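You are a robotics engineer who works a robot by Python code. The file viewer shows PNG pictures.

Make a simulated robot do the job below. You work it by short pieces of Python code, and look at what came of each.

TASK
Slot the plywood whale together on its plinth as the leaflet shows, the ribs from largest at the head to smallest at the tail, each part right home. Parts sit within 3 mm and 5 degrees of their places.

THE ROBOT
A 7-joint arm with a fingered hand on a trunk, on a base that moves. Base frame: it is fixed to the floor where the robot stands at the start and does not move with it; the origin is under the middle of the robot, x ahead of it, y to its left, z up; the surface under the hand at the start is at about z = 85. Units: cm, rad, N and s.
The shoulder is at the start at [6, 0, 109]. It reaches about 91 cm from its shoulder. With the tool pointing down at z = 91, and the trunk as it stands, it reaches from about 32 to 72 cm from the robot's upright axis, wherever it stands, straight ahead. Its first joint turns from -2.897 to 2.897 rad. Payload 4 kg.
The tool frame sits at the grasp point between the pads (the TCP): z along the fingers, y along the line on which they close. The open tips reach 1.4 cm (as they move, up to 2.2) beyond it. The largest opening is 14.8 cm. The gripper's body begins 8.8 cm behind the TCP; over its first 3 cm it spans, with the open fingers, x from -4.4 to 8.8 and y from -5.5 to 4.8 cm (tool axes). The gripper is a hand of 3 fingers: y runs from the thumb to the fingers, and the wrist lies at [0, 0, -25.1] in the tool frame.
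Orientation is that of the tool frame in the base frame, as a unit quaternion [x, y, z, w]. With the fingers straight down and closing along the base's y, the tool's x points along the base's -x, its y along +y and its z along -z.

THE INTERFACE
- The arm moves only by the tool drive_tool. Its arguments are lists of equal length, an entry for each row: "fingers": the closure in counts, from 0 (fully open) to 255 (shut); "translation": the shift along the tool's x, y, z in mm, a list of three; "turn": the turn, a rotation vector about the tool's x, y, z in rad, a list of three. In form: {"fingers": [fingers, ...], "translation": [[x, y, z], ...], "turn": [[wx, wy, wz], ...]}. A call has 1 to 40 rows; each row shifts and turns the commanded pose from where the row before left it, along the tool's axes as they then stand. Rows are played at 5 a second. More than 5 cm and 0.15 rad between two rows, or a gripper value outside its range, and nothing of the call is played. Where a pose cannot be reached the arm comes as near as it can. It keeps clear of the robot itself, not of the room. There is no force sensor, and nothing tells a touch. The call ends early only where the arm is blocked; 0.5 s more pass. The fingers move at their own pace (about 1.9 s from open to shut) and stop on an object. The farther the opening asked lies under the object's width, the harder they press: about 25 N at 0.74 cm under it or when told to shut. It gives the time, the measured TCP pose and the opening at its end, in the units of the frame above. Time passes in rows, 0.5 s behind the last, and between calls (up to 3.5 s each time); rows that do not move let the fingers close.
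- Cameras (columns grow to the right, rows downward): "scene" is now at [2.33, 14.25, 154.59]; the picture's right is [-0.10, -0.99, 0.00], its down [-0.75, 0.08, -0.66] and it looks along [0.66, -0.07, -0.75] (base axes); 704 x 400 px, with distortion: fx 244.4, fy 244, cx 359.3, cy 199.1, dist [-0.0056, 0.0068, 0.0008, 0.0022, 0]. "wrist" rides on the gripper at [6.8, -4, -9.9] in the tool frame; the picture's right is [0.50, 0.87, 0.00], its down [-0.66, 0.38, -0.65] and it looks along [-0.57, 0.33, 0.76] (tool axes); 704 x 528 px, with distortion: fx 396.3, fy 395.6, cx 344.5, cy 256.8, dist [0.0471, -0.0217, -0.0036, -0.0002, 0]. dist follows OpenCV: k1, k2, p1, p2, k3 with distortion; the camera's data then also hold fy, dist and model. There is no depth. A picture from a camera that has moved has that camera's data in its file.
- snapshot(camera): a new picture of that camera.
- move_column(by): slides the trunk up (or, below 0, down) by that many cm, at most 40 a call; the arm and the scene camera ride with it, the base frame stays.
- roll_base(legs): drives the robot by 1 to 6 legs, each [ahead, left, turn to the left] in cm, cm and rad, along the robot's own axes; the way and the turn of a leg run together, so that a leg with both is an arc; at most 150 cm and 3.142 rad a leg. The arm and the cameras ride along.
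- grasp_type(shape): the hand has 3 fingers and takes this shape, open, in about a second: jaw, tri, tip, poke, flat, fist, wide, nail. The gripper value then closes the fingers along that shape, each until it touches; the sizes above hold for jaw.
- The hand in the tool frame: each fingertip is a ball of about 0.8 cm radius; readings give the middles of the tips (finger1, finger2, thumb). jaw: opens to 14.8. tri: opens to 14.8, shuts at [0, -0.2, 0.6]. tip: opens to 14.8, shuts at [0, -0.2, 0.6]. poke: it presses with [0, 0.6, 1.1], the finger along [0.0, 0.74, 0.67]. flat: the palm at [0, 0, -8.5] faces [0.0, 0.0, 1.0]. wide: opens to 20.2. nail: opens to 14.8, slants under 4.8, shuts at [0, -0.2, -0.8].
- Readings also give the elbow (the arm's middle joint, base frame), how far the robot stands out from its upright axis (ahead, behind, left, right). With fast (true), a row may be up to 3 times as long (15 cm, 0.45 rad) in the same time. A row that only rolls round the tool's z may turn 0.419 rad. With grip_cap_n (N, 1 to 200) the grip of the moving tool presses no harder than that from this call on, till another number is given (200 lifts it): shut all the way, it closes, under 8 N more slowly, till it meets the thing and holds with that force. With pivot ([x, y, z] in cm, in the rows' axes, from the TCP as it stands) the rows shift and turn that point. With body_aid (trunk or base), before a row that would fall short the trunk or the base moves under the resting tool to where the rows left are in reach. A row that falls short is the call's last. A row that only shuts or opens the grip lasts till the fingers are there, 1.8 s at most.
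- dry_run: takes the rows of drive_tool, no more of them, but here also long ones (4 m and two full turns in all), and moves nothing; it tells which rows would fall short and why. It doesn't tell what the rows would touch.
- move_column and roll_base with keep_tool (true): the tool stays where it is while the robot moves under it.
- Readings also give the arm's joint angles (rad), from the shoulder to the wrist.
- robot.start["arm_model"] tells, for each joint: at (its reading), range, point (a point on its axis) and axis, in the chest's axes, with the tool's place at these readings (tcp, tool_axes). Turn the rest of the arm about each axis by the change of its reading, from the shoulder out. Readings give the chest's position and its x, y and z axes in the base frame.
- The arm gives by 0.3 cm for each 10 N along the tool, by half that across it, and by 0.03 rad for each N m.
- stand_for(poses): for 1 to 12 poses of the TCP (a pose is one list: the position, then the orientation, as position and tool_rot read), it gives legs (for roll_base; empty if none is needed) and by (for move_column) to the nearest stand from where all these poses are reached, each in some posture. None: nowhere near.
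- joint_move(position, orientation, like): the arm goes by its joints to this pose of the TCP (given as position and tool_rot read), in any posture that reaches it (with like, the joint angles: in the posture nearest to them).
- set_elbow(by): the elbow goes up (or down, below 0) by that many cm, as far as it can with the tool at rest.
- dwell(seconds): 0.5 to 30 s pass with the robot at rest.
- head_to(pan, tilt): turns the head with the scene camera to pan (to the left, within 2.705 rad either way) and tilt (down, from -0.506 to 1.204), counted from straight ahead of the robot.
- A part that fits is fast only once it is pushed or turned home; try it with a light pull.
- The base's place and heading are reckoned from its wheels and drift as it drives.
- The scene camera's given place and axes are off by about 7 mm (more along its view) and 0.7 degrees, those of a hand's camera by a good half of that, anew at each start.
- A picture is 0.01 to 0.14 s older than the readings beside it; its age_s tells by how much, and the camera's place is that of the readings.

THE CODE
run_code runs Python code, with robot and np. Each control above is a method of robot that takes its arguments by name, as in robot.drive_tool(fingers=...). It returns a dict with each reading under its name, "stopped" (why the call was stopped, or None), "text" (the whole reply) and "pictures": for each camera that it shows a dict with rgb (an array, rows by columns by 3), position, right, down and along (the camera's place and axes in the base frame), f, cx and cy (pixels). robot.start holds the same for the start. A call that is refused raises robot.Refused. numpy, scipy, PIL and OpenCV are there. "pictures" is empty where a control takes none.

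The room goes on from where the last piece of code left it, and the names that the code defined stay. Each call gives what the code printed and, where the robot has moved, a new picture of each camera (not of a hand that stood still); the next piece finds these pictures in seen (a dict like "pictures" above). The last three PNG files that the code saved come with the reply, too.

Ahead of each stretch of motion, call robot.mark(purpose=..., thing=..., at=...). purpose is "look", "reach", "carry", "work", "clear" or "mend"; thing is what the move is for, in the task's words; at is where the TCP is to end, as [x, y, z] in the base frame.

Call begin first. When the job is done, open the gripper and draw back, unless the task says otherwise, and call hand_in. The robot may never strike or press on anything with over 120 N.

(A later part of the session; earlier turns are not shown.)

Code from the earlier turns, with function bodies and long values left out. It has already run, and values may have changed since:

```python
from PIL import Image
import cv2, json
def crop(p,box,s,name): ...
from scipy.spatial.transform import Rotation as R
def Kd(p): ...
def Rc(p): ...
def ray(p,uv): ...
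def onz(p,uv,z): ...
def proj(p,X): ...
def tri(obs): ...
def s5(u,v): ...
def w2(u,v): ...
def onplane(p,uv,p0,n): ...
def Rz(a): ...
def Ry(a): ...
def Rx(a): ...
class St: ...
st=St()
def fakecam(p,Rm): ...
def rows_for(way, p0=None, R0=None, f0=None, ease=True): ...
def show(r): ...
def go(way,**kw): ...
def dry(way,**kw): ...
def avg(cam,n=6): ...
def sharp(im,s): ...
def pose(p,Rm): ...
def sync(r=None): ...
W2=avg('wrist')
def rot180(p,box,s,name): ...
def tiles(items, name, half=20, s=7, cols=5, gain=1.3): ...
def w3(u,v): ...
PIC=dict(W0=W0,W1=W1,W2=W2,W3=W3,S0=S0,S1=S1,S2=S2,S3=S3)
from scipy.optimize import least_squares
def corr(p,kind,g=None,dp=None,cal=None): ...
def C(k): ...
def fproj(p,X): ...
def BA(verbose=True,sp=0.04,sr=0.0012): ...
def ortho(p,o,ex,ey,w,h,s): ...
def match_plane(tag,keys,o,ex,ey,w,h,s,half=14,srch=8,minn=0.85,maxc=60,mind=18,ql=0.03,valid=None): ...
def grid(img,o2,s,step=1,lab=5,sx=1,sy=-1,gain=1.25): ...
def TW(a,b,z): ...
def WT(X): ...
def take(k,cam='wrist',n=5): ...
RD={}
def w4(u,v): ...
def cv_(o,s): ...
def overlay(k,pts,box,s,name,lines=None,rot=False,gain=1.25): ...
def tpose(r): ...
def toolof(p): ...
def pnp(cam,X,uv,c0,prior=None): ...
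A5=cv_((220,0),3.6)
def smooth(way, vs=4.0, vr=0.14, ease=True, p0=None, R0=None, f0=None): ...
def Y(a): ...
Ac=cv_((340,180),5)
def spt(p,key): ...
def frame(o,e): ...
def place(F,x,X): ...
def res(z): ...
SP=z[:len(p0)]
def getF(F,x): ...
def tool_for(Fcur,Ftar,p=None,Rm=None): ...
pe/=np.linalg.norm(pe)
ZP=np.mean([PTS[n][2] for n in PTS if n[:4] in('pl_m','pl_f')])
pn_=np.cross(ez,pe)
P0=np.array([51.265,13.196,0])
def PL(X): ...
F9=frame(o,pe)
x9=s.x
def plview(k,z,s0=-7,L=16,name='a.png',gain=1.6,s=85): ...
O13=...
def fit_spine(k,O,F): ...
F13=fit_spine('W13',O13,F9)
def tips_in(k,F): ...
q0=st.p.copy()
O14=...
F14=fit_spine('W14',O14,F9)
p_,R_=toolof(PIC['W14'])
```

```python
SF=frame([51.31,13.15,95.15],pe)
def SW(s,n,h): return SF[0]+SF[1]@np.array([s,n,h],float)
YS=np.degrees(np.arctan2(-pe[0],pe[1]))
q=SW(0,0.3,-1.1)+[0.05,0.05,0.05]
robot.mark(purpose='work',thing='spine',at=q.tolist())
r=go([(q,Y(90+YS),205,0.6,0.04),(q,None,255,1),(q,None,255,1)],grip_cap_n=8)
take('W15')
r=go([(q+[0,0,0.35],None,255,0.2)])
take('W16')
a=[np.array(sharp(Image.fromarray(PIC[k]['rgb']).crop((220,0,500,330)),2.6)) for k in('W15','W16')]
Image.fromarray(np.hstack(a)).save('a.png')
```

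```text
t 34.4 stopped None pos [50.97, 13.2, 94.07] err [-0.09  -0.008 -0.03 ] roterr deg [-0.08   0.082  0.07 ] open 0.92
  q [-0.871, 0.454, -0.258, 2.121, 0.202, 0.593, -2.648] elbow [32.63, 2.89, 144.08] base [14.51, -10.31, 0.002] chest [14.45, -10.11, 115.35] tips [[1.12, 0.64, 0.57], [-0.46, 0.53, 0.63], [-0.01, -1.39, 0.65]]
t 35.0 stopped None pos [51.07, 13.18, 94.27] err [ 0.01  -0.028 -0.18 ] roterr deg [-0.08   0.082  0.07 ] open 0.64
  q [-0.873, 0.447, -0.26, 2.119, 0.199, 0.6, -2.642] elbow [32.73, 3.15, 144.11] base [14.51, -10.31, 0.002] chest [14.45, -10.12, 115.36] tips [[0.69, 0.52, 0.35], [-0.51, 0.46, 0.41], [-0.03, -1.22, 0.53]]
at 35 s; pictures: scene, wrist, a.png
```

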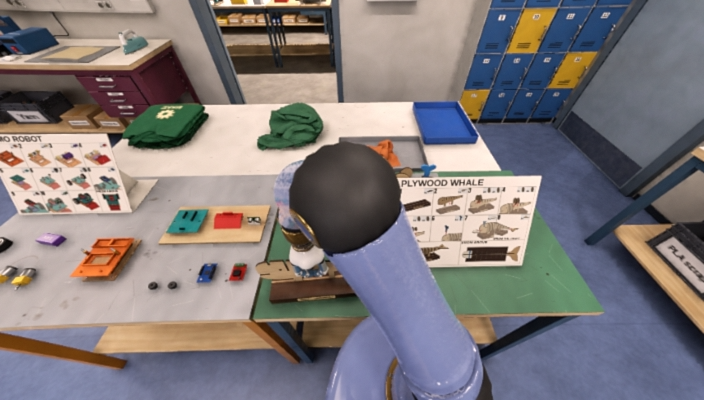

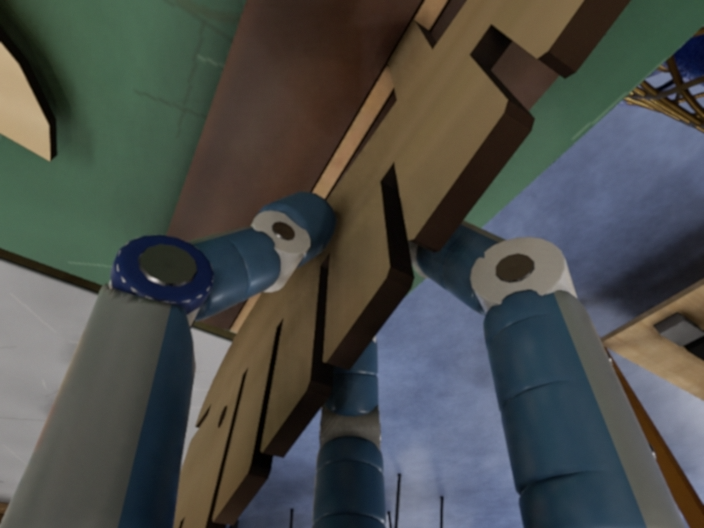

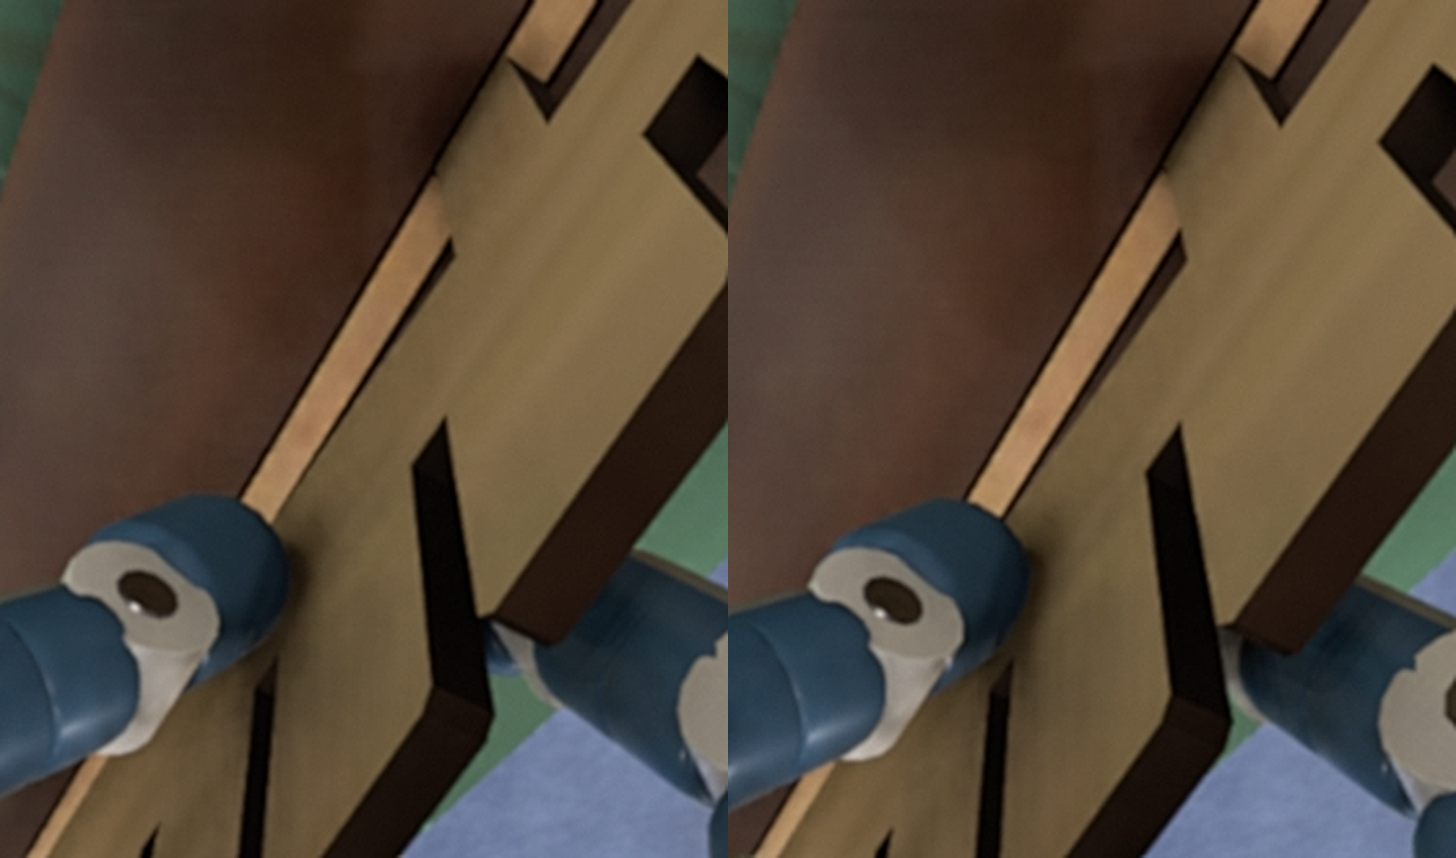

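```python
B=cv_((220,0),2.6)
O15={'s5tbn':B(698,55),'s5hbn':B(644,133),'s5hbf':B(697,176),'s4tbn':B(445,417),'s4hbn':B(413,466),'s4twn':B(478,620),'s4twf':B(553,648),'s4hwn':B(433,684),'s4hwf':B(492,712),'s3tbn':B(277,658),'s2tbn':B(159,826),'rtrn':B(549,123),'rhrn':B(455,256)}
O16={k:B(v[0]-728,v[1]) for k,v in {'s5tbn':(1434,64),'s5hbn':(1379,142),'s5hbf':(1433,185),'s4tbn':(1180,423),'s4hbn':(1147,472),'s4twn':(1217,628),'s4twf':(1291,655),'s4hwn':(1171,692),'s4hwf':(1231,720),'s3tbn':(1013,660),'s2tbn':(892,830),'rtrn':(1282,127),'rhrn':(1186,260)}.items()}
F15=fit_spine('W15',O15,F9);F16=fit_spine('W16',O16,F9)
print(PL(onz(C('W15'),[B(510,57),B(547,84),B(434,174),B(238,498)],ZP)))
print(PL(onz(C('W16'),[B(1236-728,53),B(1273-728,80),B(1161-728,170),B(965-728,497)],ZP)))
for k in('W15','W16'): print(toolof(PIC[k])[0])
# depth of the inlay at the plinth's end, from the first picture
print(PL(onplane(C('W0'),[Ac(208,312),Ac(187,335),Ac(203,268),Ac(181,290),Ac(343,55),Ac(359,129),Ac(57,408),Ac(62,487)],P0-13.55*pe,pe)))
sharp(Image.fromarray(PIC['W0']['rgb']).crop((345,205,425,290)),12).save('a.png')
sharp(Image.fromarray(W2['rgb']).crop((300,50,600,190)).rotate(180),5).save('b.png')
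```

```text
rot [ 0.269  1.556 -0.088] o [-0.085 -0.403 95.032] rms 1.1537447199610964
rot [ 0.173  1.092 -0.129] o [ 0.049 -0.209 95.401] rms 1.1093996767514456
[[-5.904 -0.402 88.42 ]
 [-5.896  0.214 88.42 ]
 [-4.241 -0.485 88.42 ]
 [ 1.803 -0.553 88.42 ]]
[[-5.781 -0.266 88.42 ]
 [-5.773  0.363 88.42 ]
 [-4.092 -0.343 88.42 ]
 [ 2.12  -0.401 88.42 ]]
[51.099 13.084 93.996]
[50.997 13.207 94.361]
[[-13.55    0.276  88.295]
 [-13.55   -0.49   88.243]
 [-13.55    0.287  86.794]
 [-13.55   -0.531  86.654]
 [-13.55    5.45   85.486]
 [-13.55    5.407  88.156]
 [-13.55   -5.574  85.585]
 [-13.55   -5.457  88.389]]
at 35 s; pictures: a.png, b.png
```

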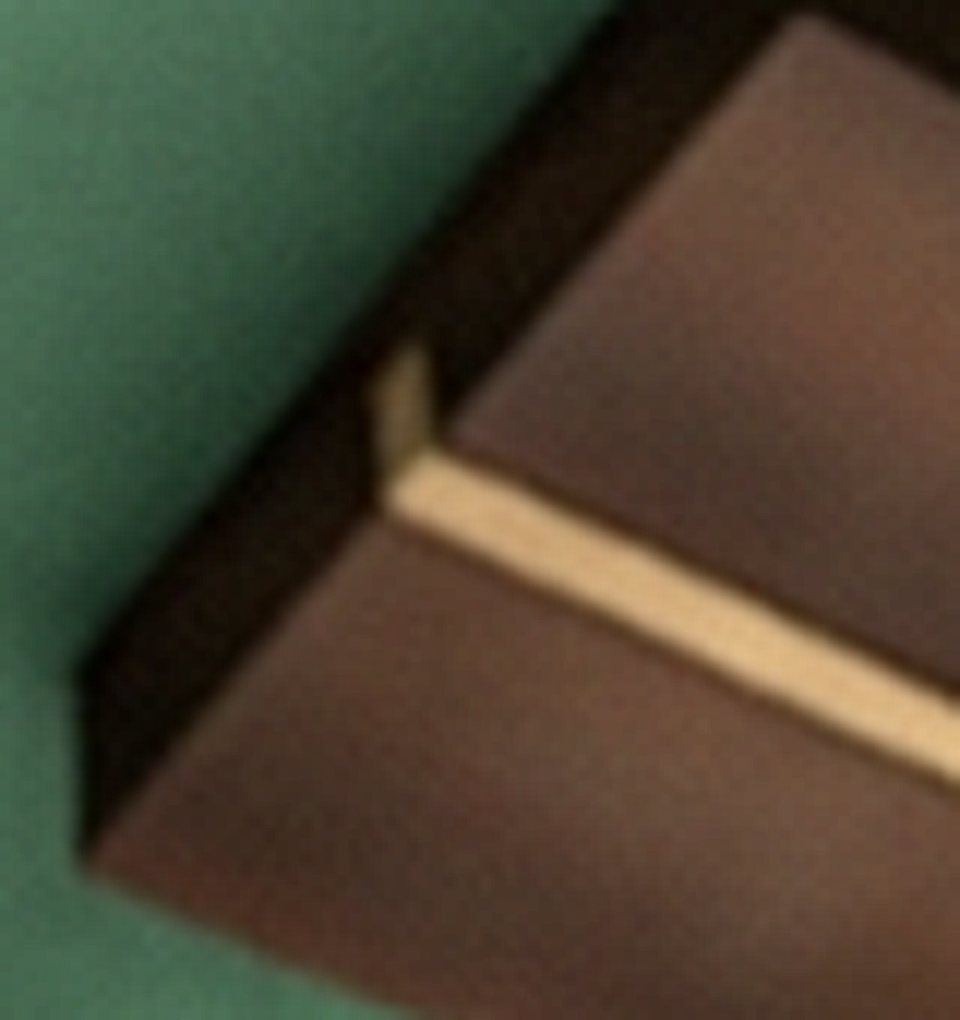

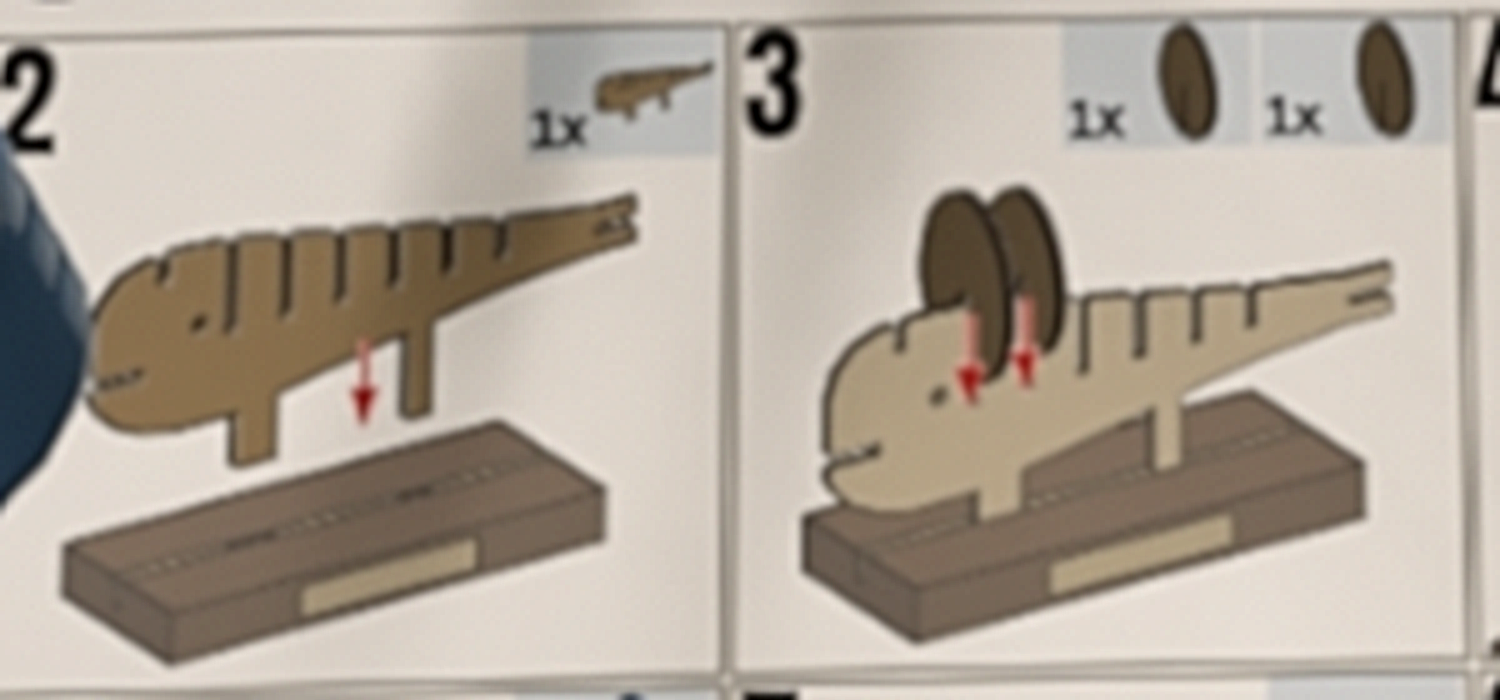

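```python
def gray(p): return cv2.cvtColor(p['rgb'],cv2.COLOR_RGB2GRAY)
def track(pa,pb,pts,win=15):
    q,s_,e=cv2.calcOpticalFlowPyrLK(gray(pa),gray(pb),np.array(pts,np.float32).reshape(-1,1,2),None,winSize=(win,win),maxLevel=2)
    return q.reshape(-1,2).astype(float)
c15=C('W15')
uv=np.array([(52,160),(53,122),(22,312),(212,62),(235,333),(430,32),(417,22),(578,133),(95,315)],float)
sharp(Image.fromarray(PIC['W15']['rgb']),2).save('a.png')
a=PIC['W15']['rgb'].astype(float);b=PIC['W16']['rgb'].astype(float)
g=np.dstack([a.mean(2),b.mean(2),b.mean(2)]);Image.fromarray(np.clip(g*1.8,0,255).astype(np.uint8)).resize((1408,1056),Image.BICUBIC).save('b.png')
```

```text
at 35 s; pictures: a.png, b.png
```

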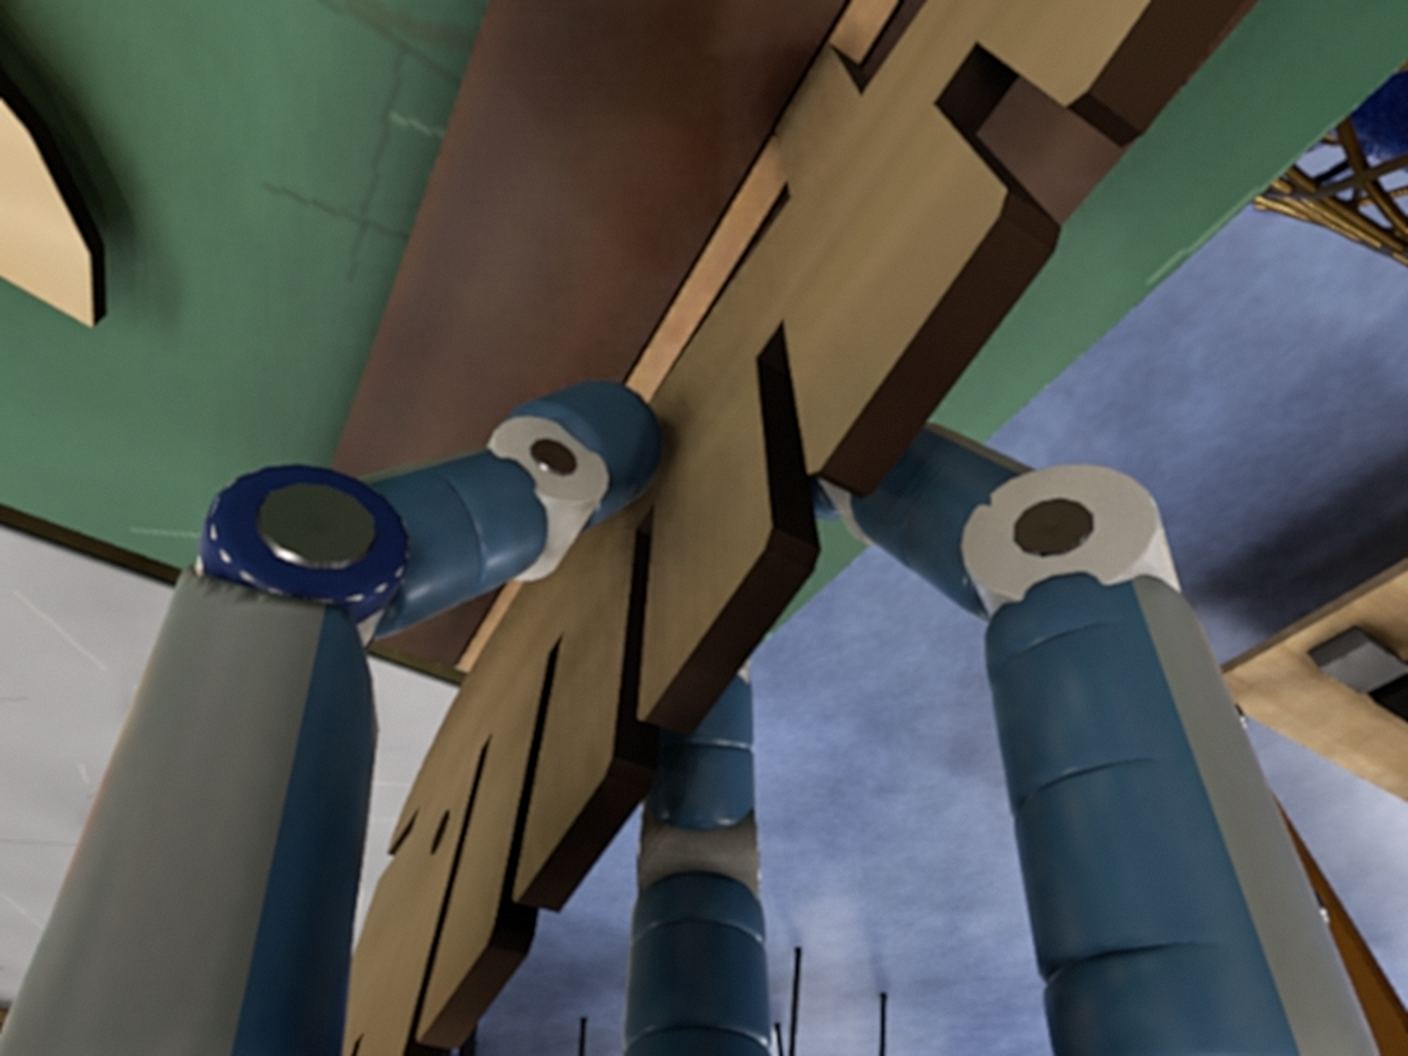

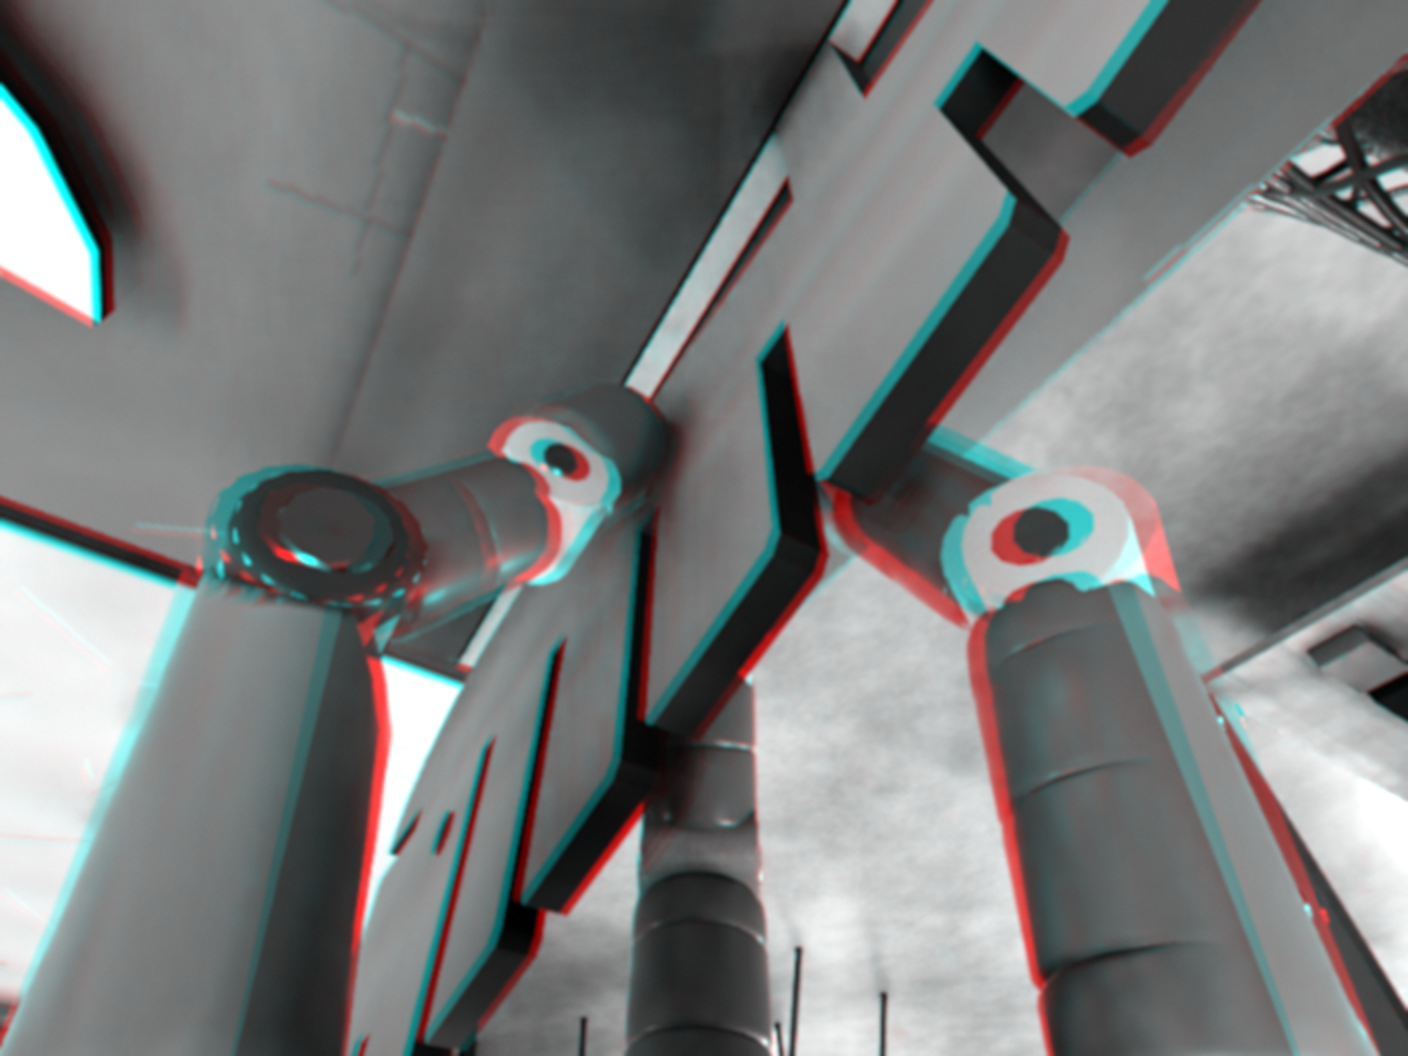

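```python
q1=st.p+0.12*pn_+[0,0,1.45]
robot.mark(purpose='mend',thing='spine',at=q1.tolist())
r=go([(st.p+0.12*pn_,None,255,1),(st.p+0.12*pn_,None,255,1),(q1,None,255,0.4)],grip_cap_n=22)
take('W17')
Image.fromarray(np.vstack([plview('W11',ZP),plview('W17',ZP)])).save('b.png')
sharp(Image.fromarray(PIC['W17']['rgb']).crop((220,0,500,330)),3.6).save('a.png')
```

```text
t 36.6 stopped None pos [50.84, 13.13, 95.75] err [-0.1   -0.081 -0.15 ] roterr deg [-0.08   0.082  0.07 ] open 0.7
  q [-0.883, 0.408, -0.267, 2.119, 0.178, 0.637, -2.621] elbow [31.86, 2.15, 144.93] base [14.51, -10.32, 0.002] chest [14.44, -10.12, 115.36] tips [[0.68, 0.55, 0.34], [-0.39, 0.54, 0.41], [0.03, -1.06, 0.43]]
at 37 s; pictures: scene, wrist, b.png, a.png
```

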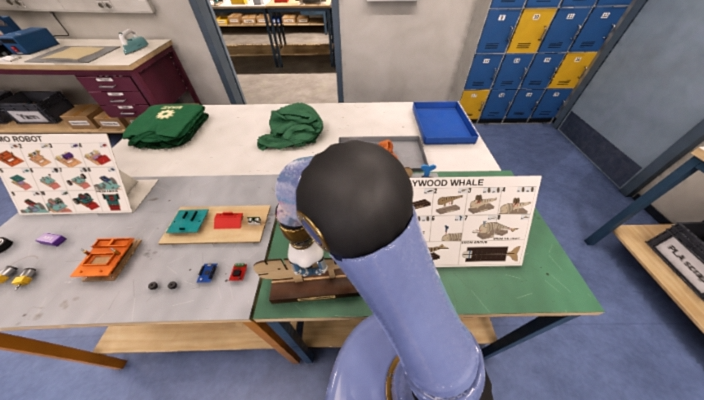

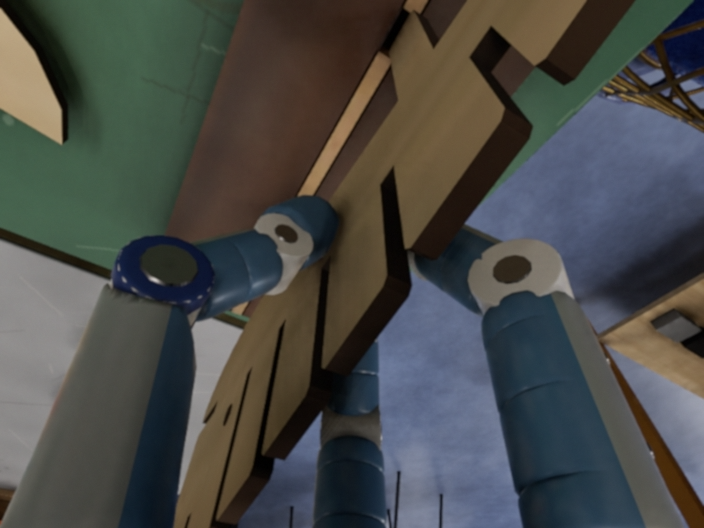

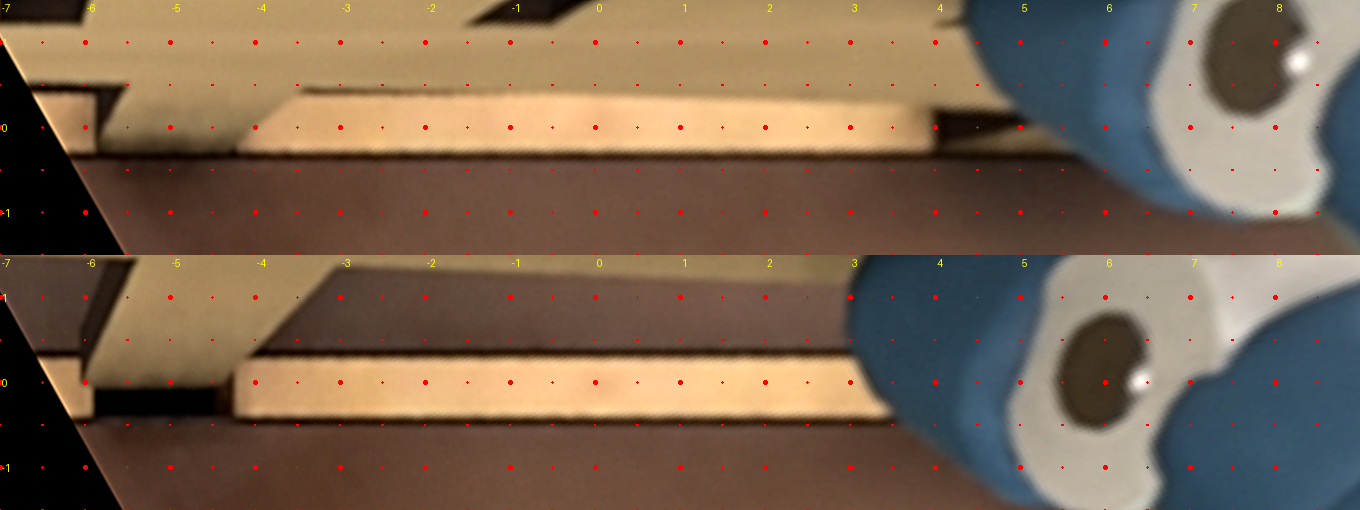

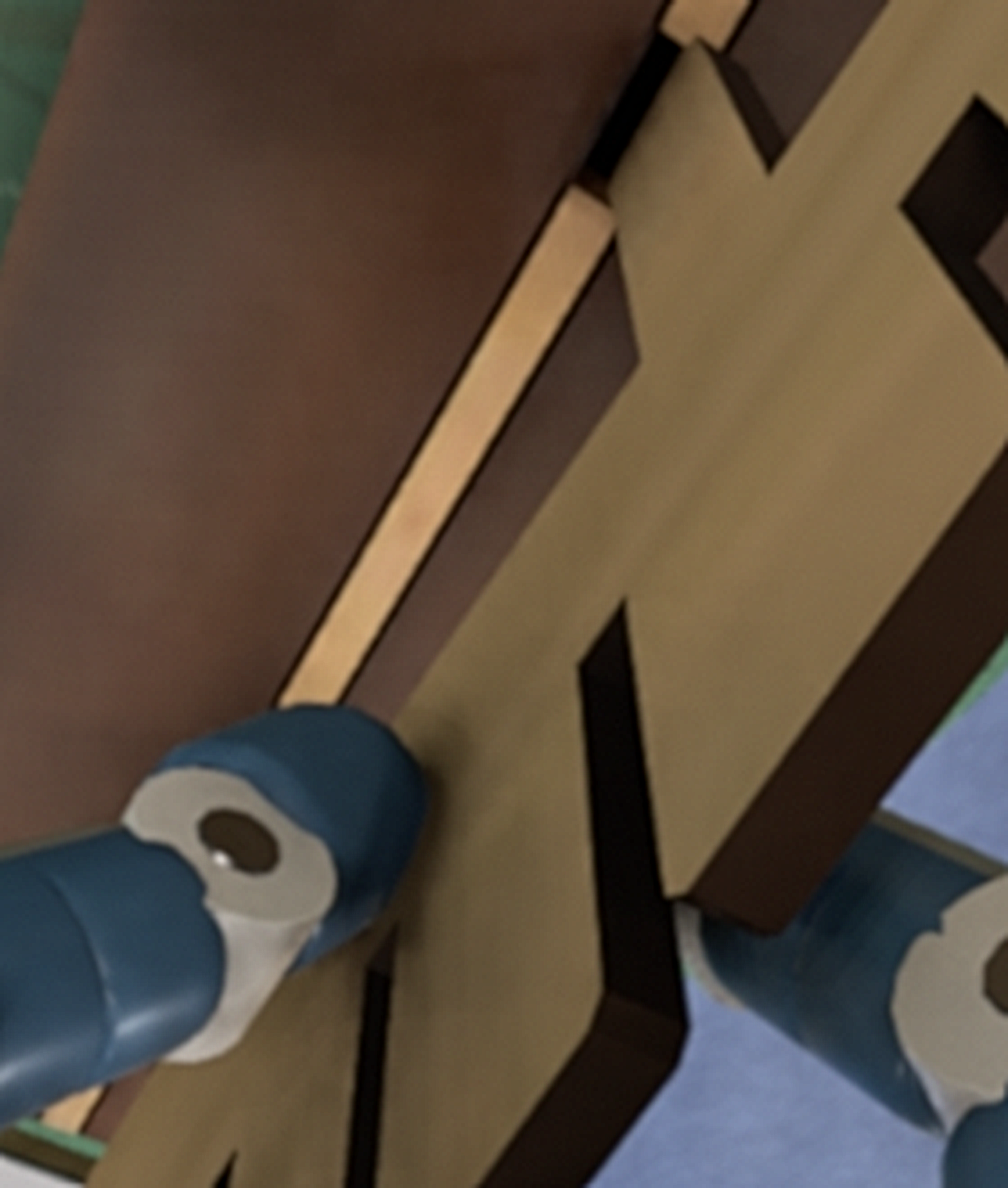

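```python
O17={'s5tbn':A5(976,94),'s5hbn':A5(900,205),'s5hbf':A5(976,261),'s4tbn':A5(624,597),'s4hbn':A5(578,665),'s4twn':A5(668,898),'s4twf':A5(770,936),'s4hwn':A5(603,990),'s4hwf':A5(688,1028),'s3tbn':A5(397,926),'s3hbn':A5(367,970),'s2tbn':A5(234,1152),'rtrn':A5(771,175),'rhrn':A5(640,360),'rtbn':A5(698,39),'rhbn':A5(606,194),'eyen':(228.6,412.5),'s1tbn':(249,372)}
F17=fit_spine('W17',O17,F9)
L=PL(F17[0]+np.array([spt(SP,n) for n in('rtbn','rhbn','ftbn','fhbn')])@F17[1].T);print(L)
print(PL(onz(C('W17'),[A5(660,26),A5(570,181),A5(611,208),A5(279,702),A5(40,1118),A5(78,1131)],ZP)))
for gap in(.2,.5): print(PL(onz(C('W17'),[O17['rtbn'],O17['rhbn']],ZP+gap)))
print(toolof(PIC['W17'])[0],st.p)
```

```text
rot [-1.137  1.322  0.851] o [-0.088  0.014 97.026] rms 1.2052946292596705
[[-6.098 -0.17  89.187]
 [-4.476 -0.146 89.154]
 [ 3.609 -0.024 88.99 ]
 [ 6.299  0.017 88.935]]
[[-5.932 -0.39  88.42 ]
 [-4.261 -0.421 88.42 ]
 [-4.26   0.128 88.42 ]
 [ 3.396 -0.395 88.42 ]
 [13.53  -0.405 88.42 ]
 [13.533  0.318 88.42 ]]
[[-6.046 -0.019 88.62 ]
 [-4.381 -0.042 88.62 ]]
[[-6.065 -0.083 88.92 ]
 [-4.429 -0.106 88.92 ]]
[50.815 13.06  95.904] [50.94  13.211 95.9  ]
at 37 s; pictures: none, as the robot has not moved
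```

```python
keys=['s5tbn','s5hbn','s5hwn','s5hwf','s5twn','s5twf','s4tbn','s4hbn','s4twf','s4hwn','s4hwf','s3tcn','s3tcf','s3hwn','s2tbn','s2tcn','s2tcf','s2hwn','s2hwf','s1tbn','eyen','rtrn','rhrn']
X=np.array([spt(SP,n) for n in keys])
uv16=fproj(C('W16'),F16[0]+X@F16[1].T);uv17=track(PIC['W16'],PIC['W17'],uv16,win=13)
print(np.c_[uv16,uv17-uv16].round(1))
F17b=fit_spine('W17',dict(zip(keys,uv17)),F9)
print(PL(F17b[0]+np.array([spt(SP,n) for n in('rtbn','rhbn','ftbn','fhbn')])@F17b[1].T))
print(PL(F16[0]+np.array([spt(SP,n) for n in('rtbn','rhbn','ftbn','fhbn')])@F16[1].T))
print(PL(onz(C('W16'),[B(1236-728,53),B(1273-728,80),B(965-728,497),(230.3,332.0)],ZP)))
```

```text
[[491.6  24.5  -0.4   2.1]
 [470.2  54.8  -0.6   2.8]
 [511.  100.5  -2.7   6.8]
 [536.3 117.8  -2.1   7.2]
 [539.   59.5  -1.8   6.9]
 [564.6  78.6  -1.1   6.6]
 [394.  162.4  -0.6   3.9]
 [380.3 181.7  -0.3   3.8]
 [431.6 251.3  -4.2   7.7]
 [390.5 266.8  -2.8   7.8]
 [413.4 277.2  -3.    8.2]
 [325.4 363.1  -1.2   5.9]
 [347.  370.5   1.7   1. ]
 [309.8 379.1  -0.9   5.3]
 [282.6 318.8   2.1   1.8]
 [261.2 452.2   1.3   2.6]
 [281.  457.1   1.4   2.4]
 [250.2 462.7   1.9   2.4]
 [269.4 467.2   2.    0.5]
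 [246.9 368.6   4.1  -0.4]
 [221.8 416.1   5.2  -1.9]
 [432.5  48.7   1.4  -1.1]
 [396.8  99.6   0.3  -0.4]]
rot [-1.121  1.227  0.841] o [-0.089  0.013 97.014] rms 0.9442980347057296
[[-6.097 -0.183 89.173]
 [-4.475 -0.159 89.141]
 [ 3.611 -0.038 88.979]
 [ 6.3    0.002 88.926]]
[[-5.784 -0.317 87.428]
 [-4.161 -0.321 87.432]
 [ 3.926 -0.339 87.452]
 [ 6.617 -0.345 87.459]]
[[-5.781 -0.266 88.42 ]
 [-5.773  0.363 88.42 ]
 [ 2.12  -0.401 88.42 ]
 [13.837 -0.218 88.42 ]]
at 37 s; pictures: none, as the robot has not moved
```

```python
Ft=frame(P0-0.06*pe-0.06*pn_+[0,0,ZP+0.3+7.955],pe)
Ft=(Ft[0],Rz(-0.05)@Rx(0.1)@Ft[1])
p1,R1=tool_for(F17b,Ft);print(p1-st.p)
robot.mark(purpose='mend',thing='spine',at=p1.tolist())
r=go([(p1,R1,255,0.35,0.02)])
take('W18')
Image.fromarray(np.vstack([plview('W11',ZP),plview('W18',ZP)])).save('b.png')
uv18=track(PIC['W17'],PIC['W18'],uv17,win=13);print(np.abs(uv18-uv17).max())
F18=fit_spine('W18',dict(zip(keys,uv18)),F9)
print(PL(F18[0]+np.array([spt(SP,n) for n in('rtbn','rhbn','ftbn','fhbn')])@F18[1].T))
sharp(Image.fromarray(PIC['W18']['rgb']).crop((220,0,500,330)),3.6).save('a.png')
```

```text
[ 0.1    0.055 -0.342]
t 37.4 stopped None pos [51.03, 13.21, 95.38] err [-0.01  -0.057 -0.178] roterr deg [-0.02   0.156  0.154] open 0.7
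  q [-0.873, 0.405, -0.26, 2.14, 0.194, 0.59, -2.627] elbow [31.72, 2.1, 144.99] base [14.51, -10.31, 0.002] chest [14.45, -10.11, 115.36] tips [[0.68, 0.55, 0.34], [-0.39, 0.54, 0.41], [0.03, -1.06, 0.43]]
2.325897216796875
rot [ 0.153 -0.006  0.162] o [ 0.023 -0.095 96.609] rms 1.1225485301971982
[[-5.807 -0.385 88.638]
 [-4.184 -0.381 88.643]
 [ 3.903 -0.358 88.664]
 [ 6.594 -0.35  88.671]]
at 37 s; pictures: scene, wrist, b.png, a.png
```

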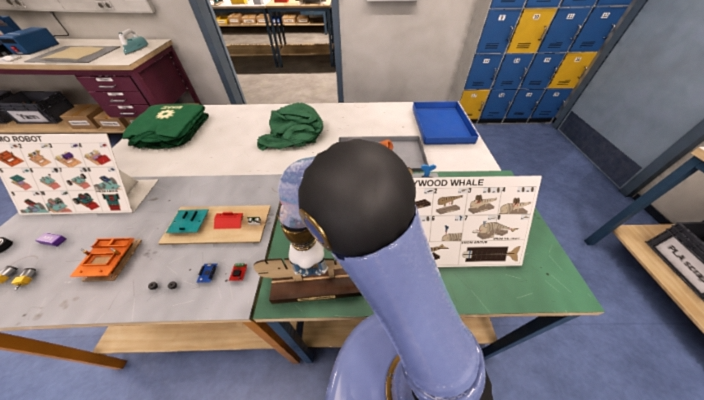

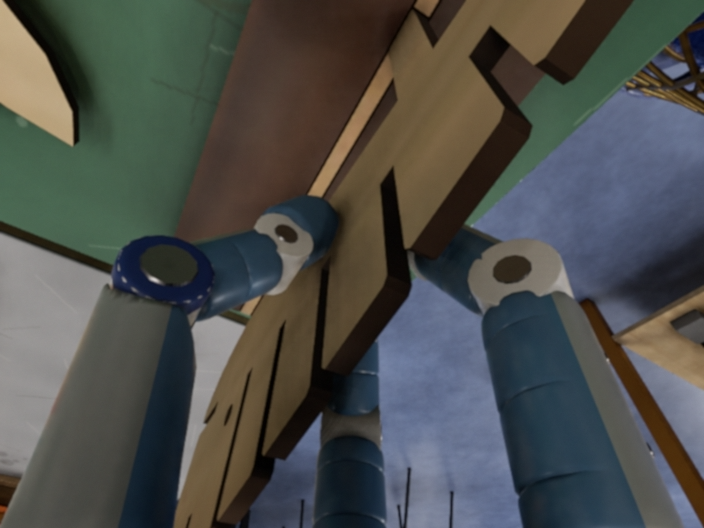

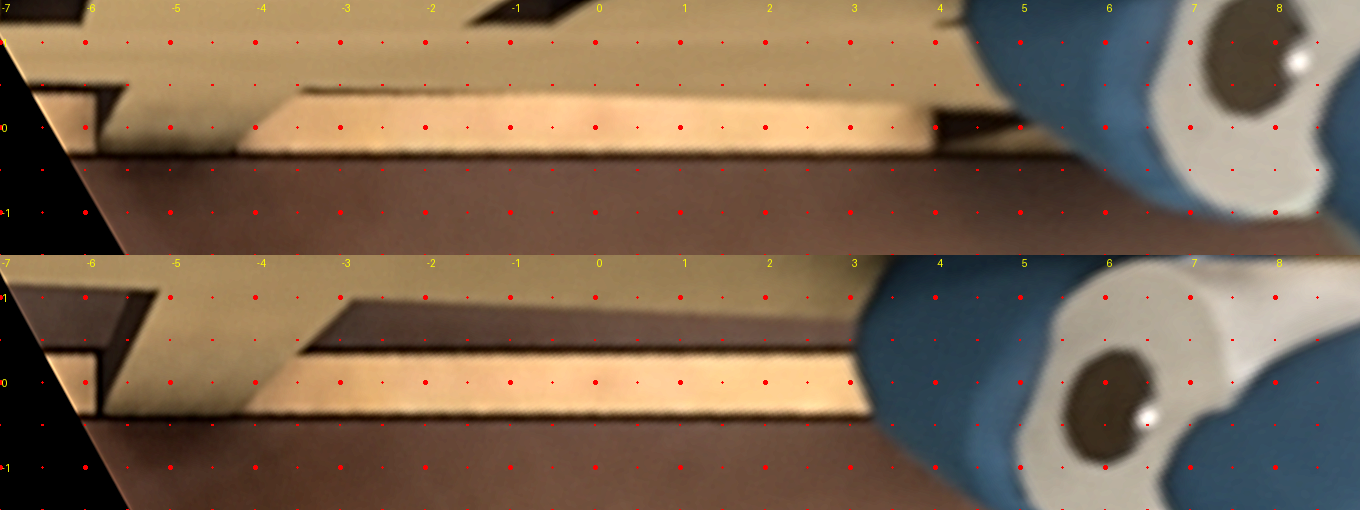

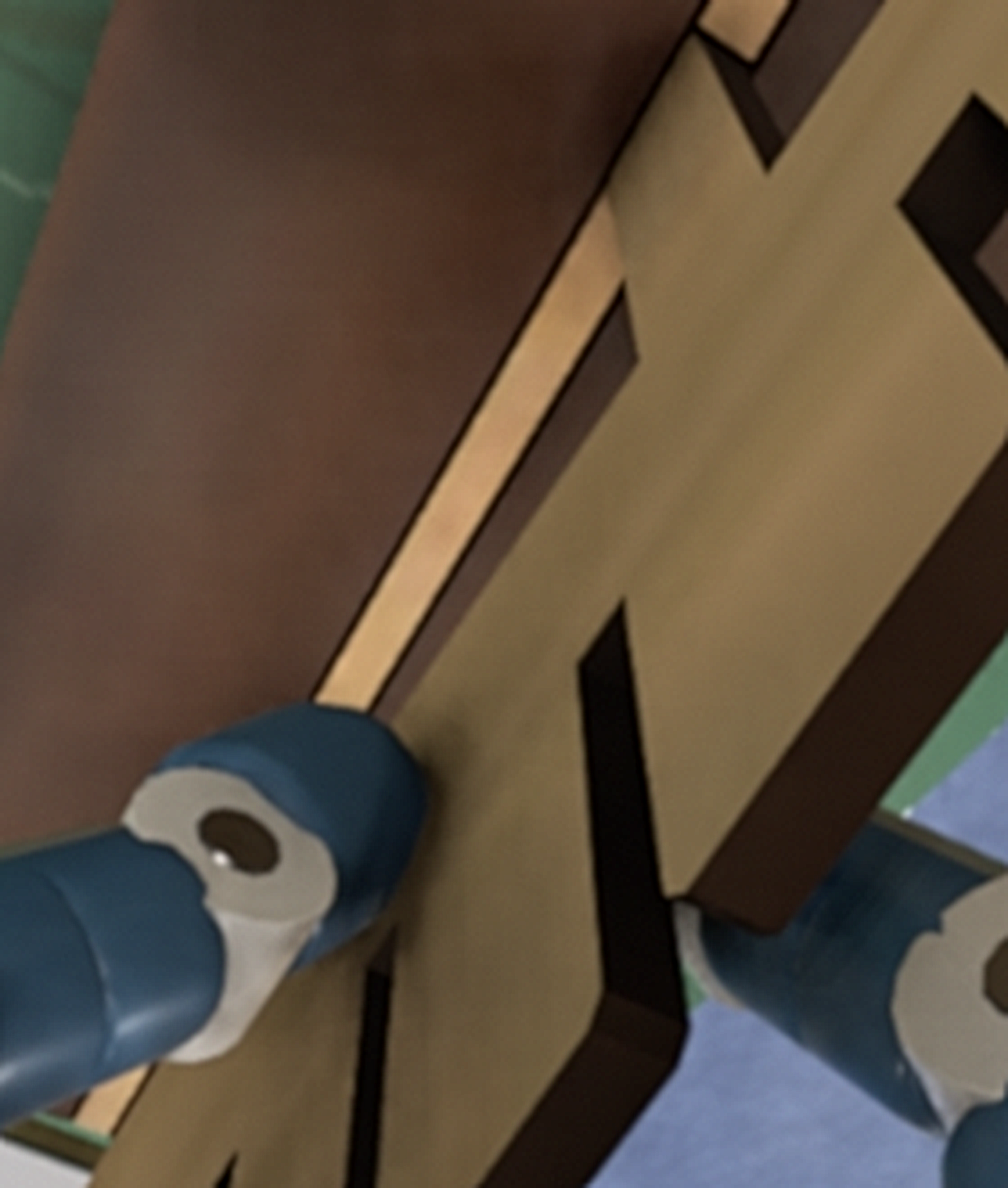

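```python
p1=st.p+0.06*pn_-0.04*pe+[0,0,-0.1]
robot.mark(purpose='work',thing='spine',at=(p1+[0,0,-2.5]).tolist())
r=go([(p1,None,255,0.35),(p1+[0,0,-0.7],None,255,0.2)])
if r['position'][2]-st.p[2]<0.15:
    r=go([(p1+[0,0,-1.6],None,255,0.3),(p1+[0,0,-2.5],None,255,0.23)])
    take('W19')
    sharp(Image.fromarray(PIC['W19']['rgb']).crop((220,0,500,330)),3.6).save('a.png')
    uv19=track(PIC['W18'],PIC['W19'],uv18,win=13);print(np.abs(uv19-uv18).max())
    F19=fit_spine('W19',dict(zip(keys,uv19)),F9)
```

```text
t 38.8 stopped None pos [51.03, 13.34, 94.69] err [ 0.051  0.112 -0.068] roterr deg [-0.02   0.156  0.154] open 0.7
  q [-0.897, 0.426, -0.288, 2.143, 0.23, 0.574, -2.658] elbow [32.26, 2.56, 144.54] base [14.51, -10.31, 0.002] chest [14.46, -10.11, 115.35] tips [[0.68, 0.55, 0.34], [-0.39, 0.54, 0.41], [0.03, -1.06, 0.43]]
t 40.7 stopped None pos [51.07, 13.19, 93.49] err [ 0.091 -0.038  0.532] roterr deg [ 0.14  -0.008 -0.008] open 0.72
  q [-0.88, 0.452, -0.267, 2.152, 0.243, 0.532, -2.669] elbow [32.61, 3.07, 144.14] base [14.51, -10.31, 0.002] chest [14.4, -10.04, 115.18] tips [[0.6, 0.46, 0.29], [-0.3, 0.48, 0.4], [0.03, -1.06, 0.43]]
410.6719284057617
rot [ 0.436 -0.287 -0.193] o [ 0.021 -0.187 94.982] rms 65.1325450657406
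at 41 s; pictures: scene, wrist, a.png
```

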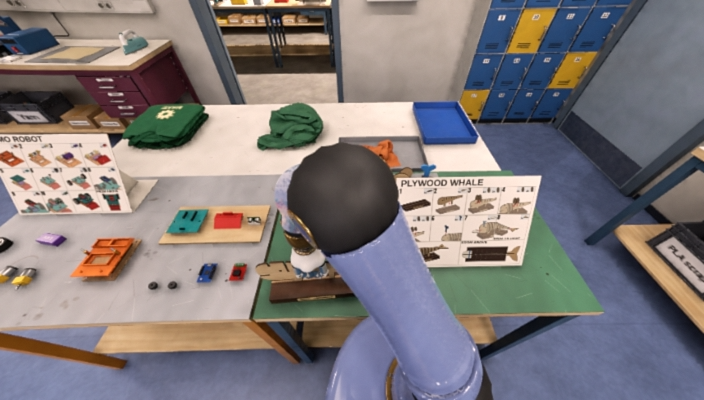

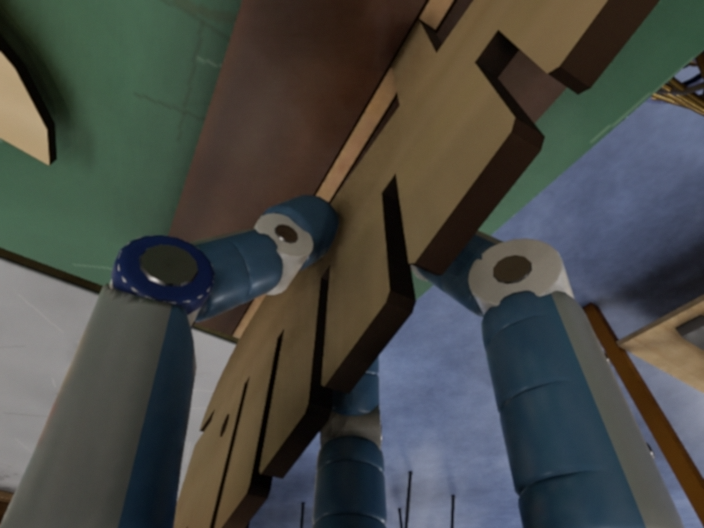

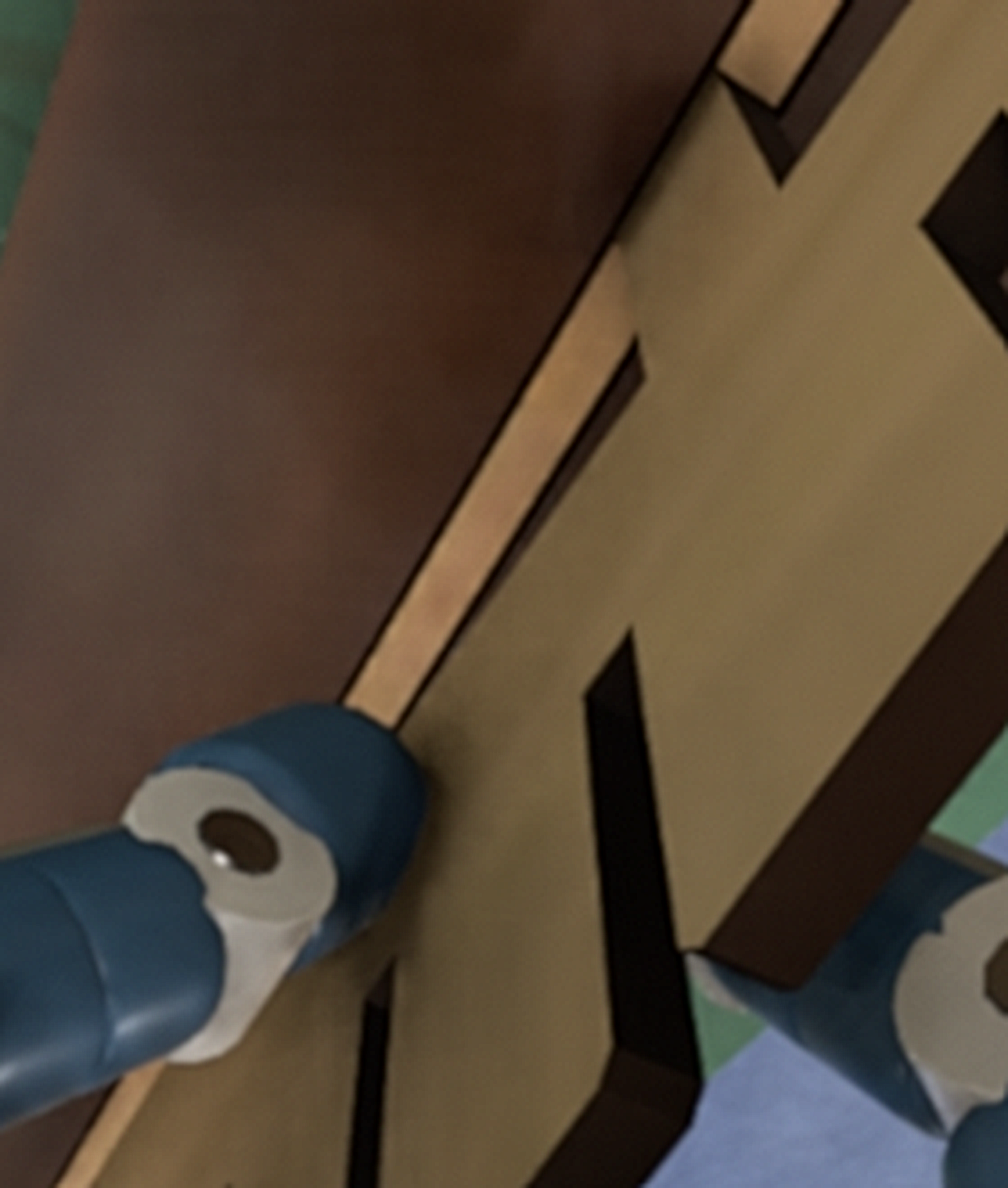

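```python
q2=st.p.copy();q2[2]=94.05
robot.mark(purpose='work',thing='spine',at=q2.tolist())
r=go([(q2,None,255,0.28)])
take('W20')
def redcyan(ka,kb,name,s=2):
    a=PIC[ka]['rgb'].astype(float);b=PIC[kb]['rgb'].astype(float)
    g=np.dstack([a.mean(2),b.mean(2),b.mean(2)]);Image.fromarray(np.clip(g*1.8,0,255).astype(np.uint8)).resize((int(g.shape[1]*s),int(g.shape[0]*s)),Image.BICUBIC).save(name)
redcyan('W19','W20','a.png')
uv19=fproj(C('W19'),F19[0]+X@F19[1].T)
uv20=track(PIC['W19'],PIC['W20'],uv19,win=13);print(np.median(np.abs(uv20-uv19),0))
F20=fit_spine('W20',dict(zip(keys,uv20)),F9);print(toolof(PIC['W19'])[0],toolof(PIC['W20'])[0])
```

```text
t 41.8 stopped None pos [50.95, 13.27, 93.96] err [-0.029  0.042 -0.09 ] roterr deg [-0.018  0.156  0.071] open 0.71
  q [-0.881, 0.44, -0.271, 2.147, 0.232, 0.553, -2.66] elbow [32.18, 2.62, 144.04] base [14.51, -10.31, 0.002] chest [14.44, -10.07, 115.28] tips [[0.6, 0.46, 0.29], [-0.3, 0.48, 0.4], [0.03, -1.06, 0.43]]
[1.566 1.504]
rot [-0.122  0.214 -0.043] o [ 0.015 -0.26  95.484] rms 0.39299148959985847
[51.057 13.218 93.453] [51.113 13.184 94.037]
at 42 s; pictures: scene, wrist, a.png
```

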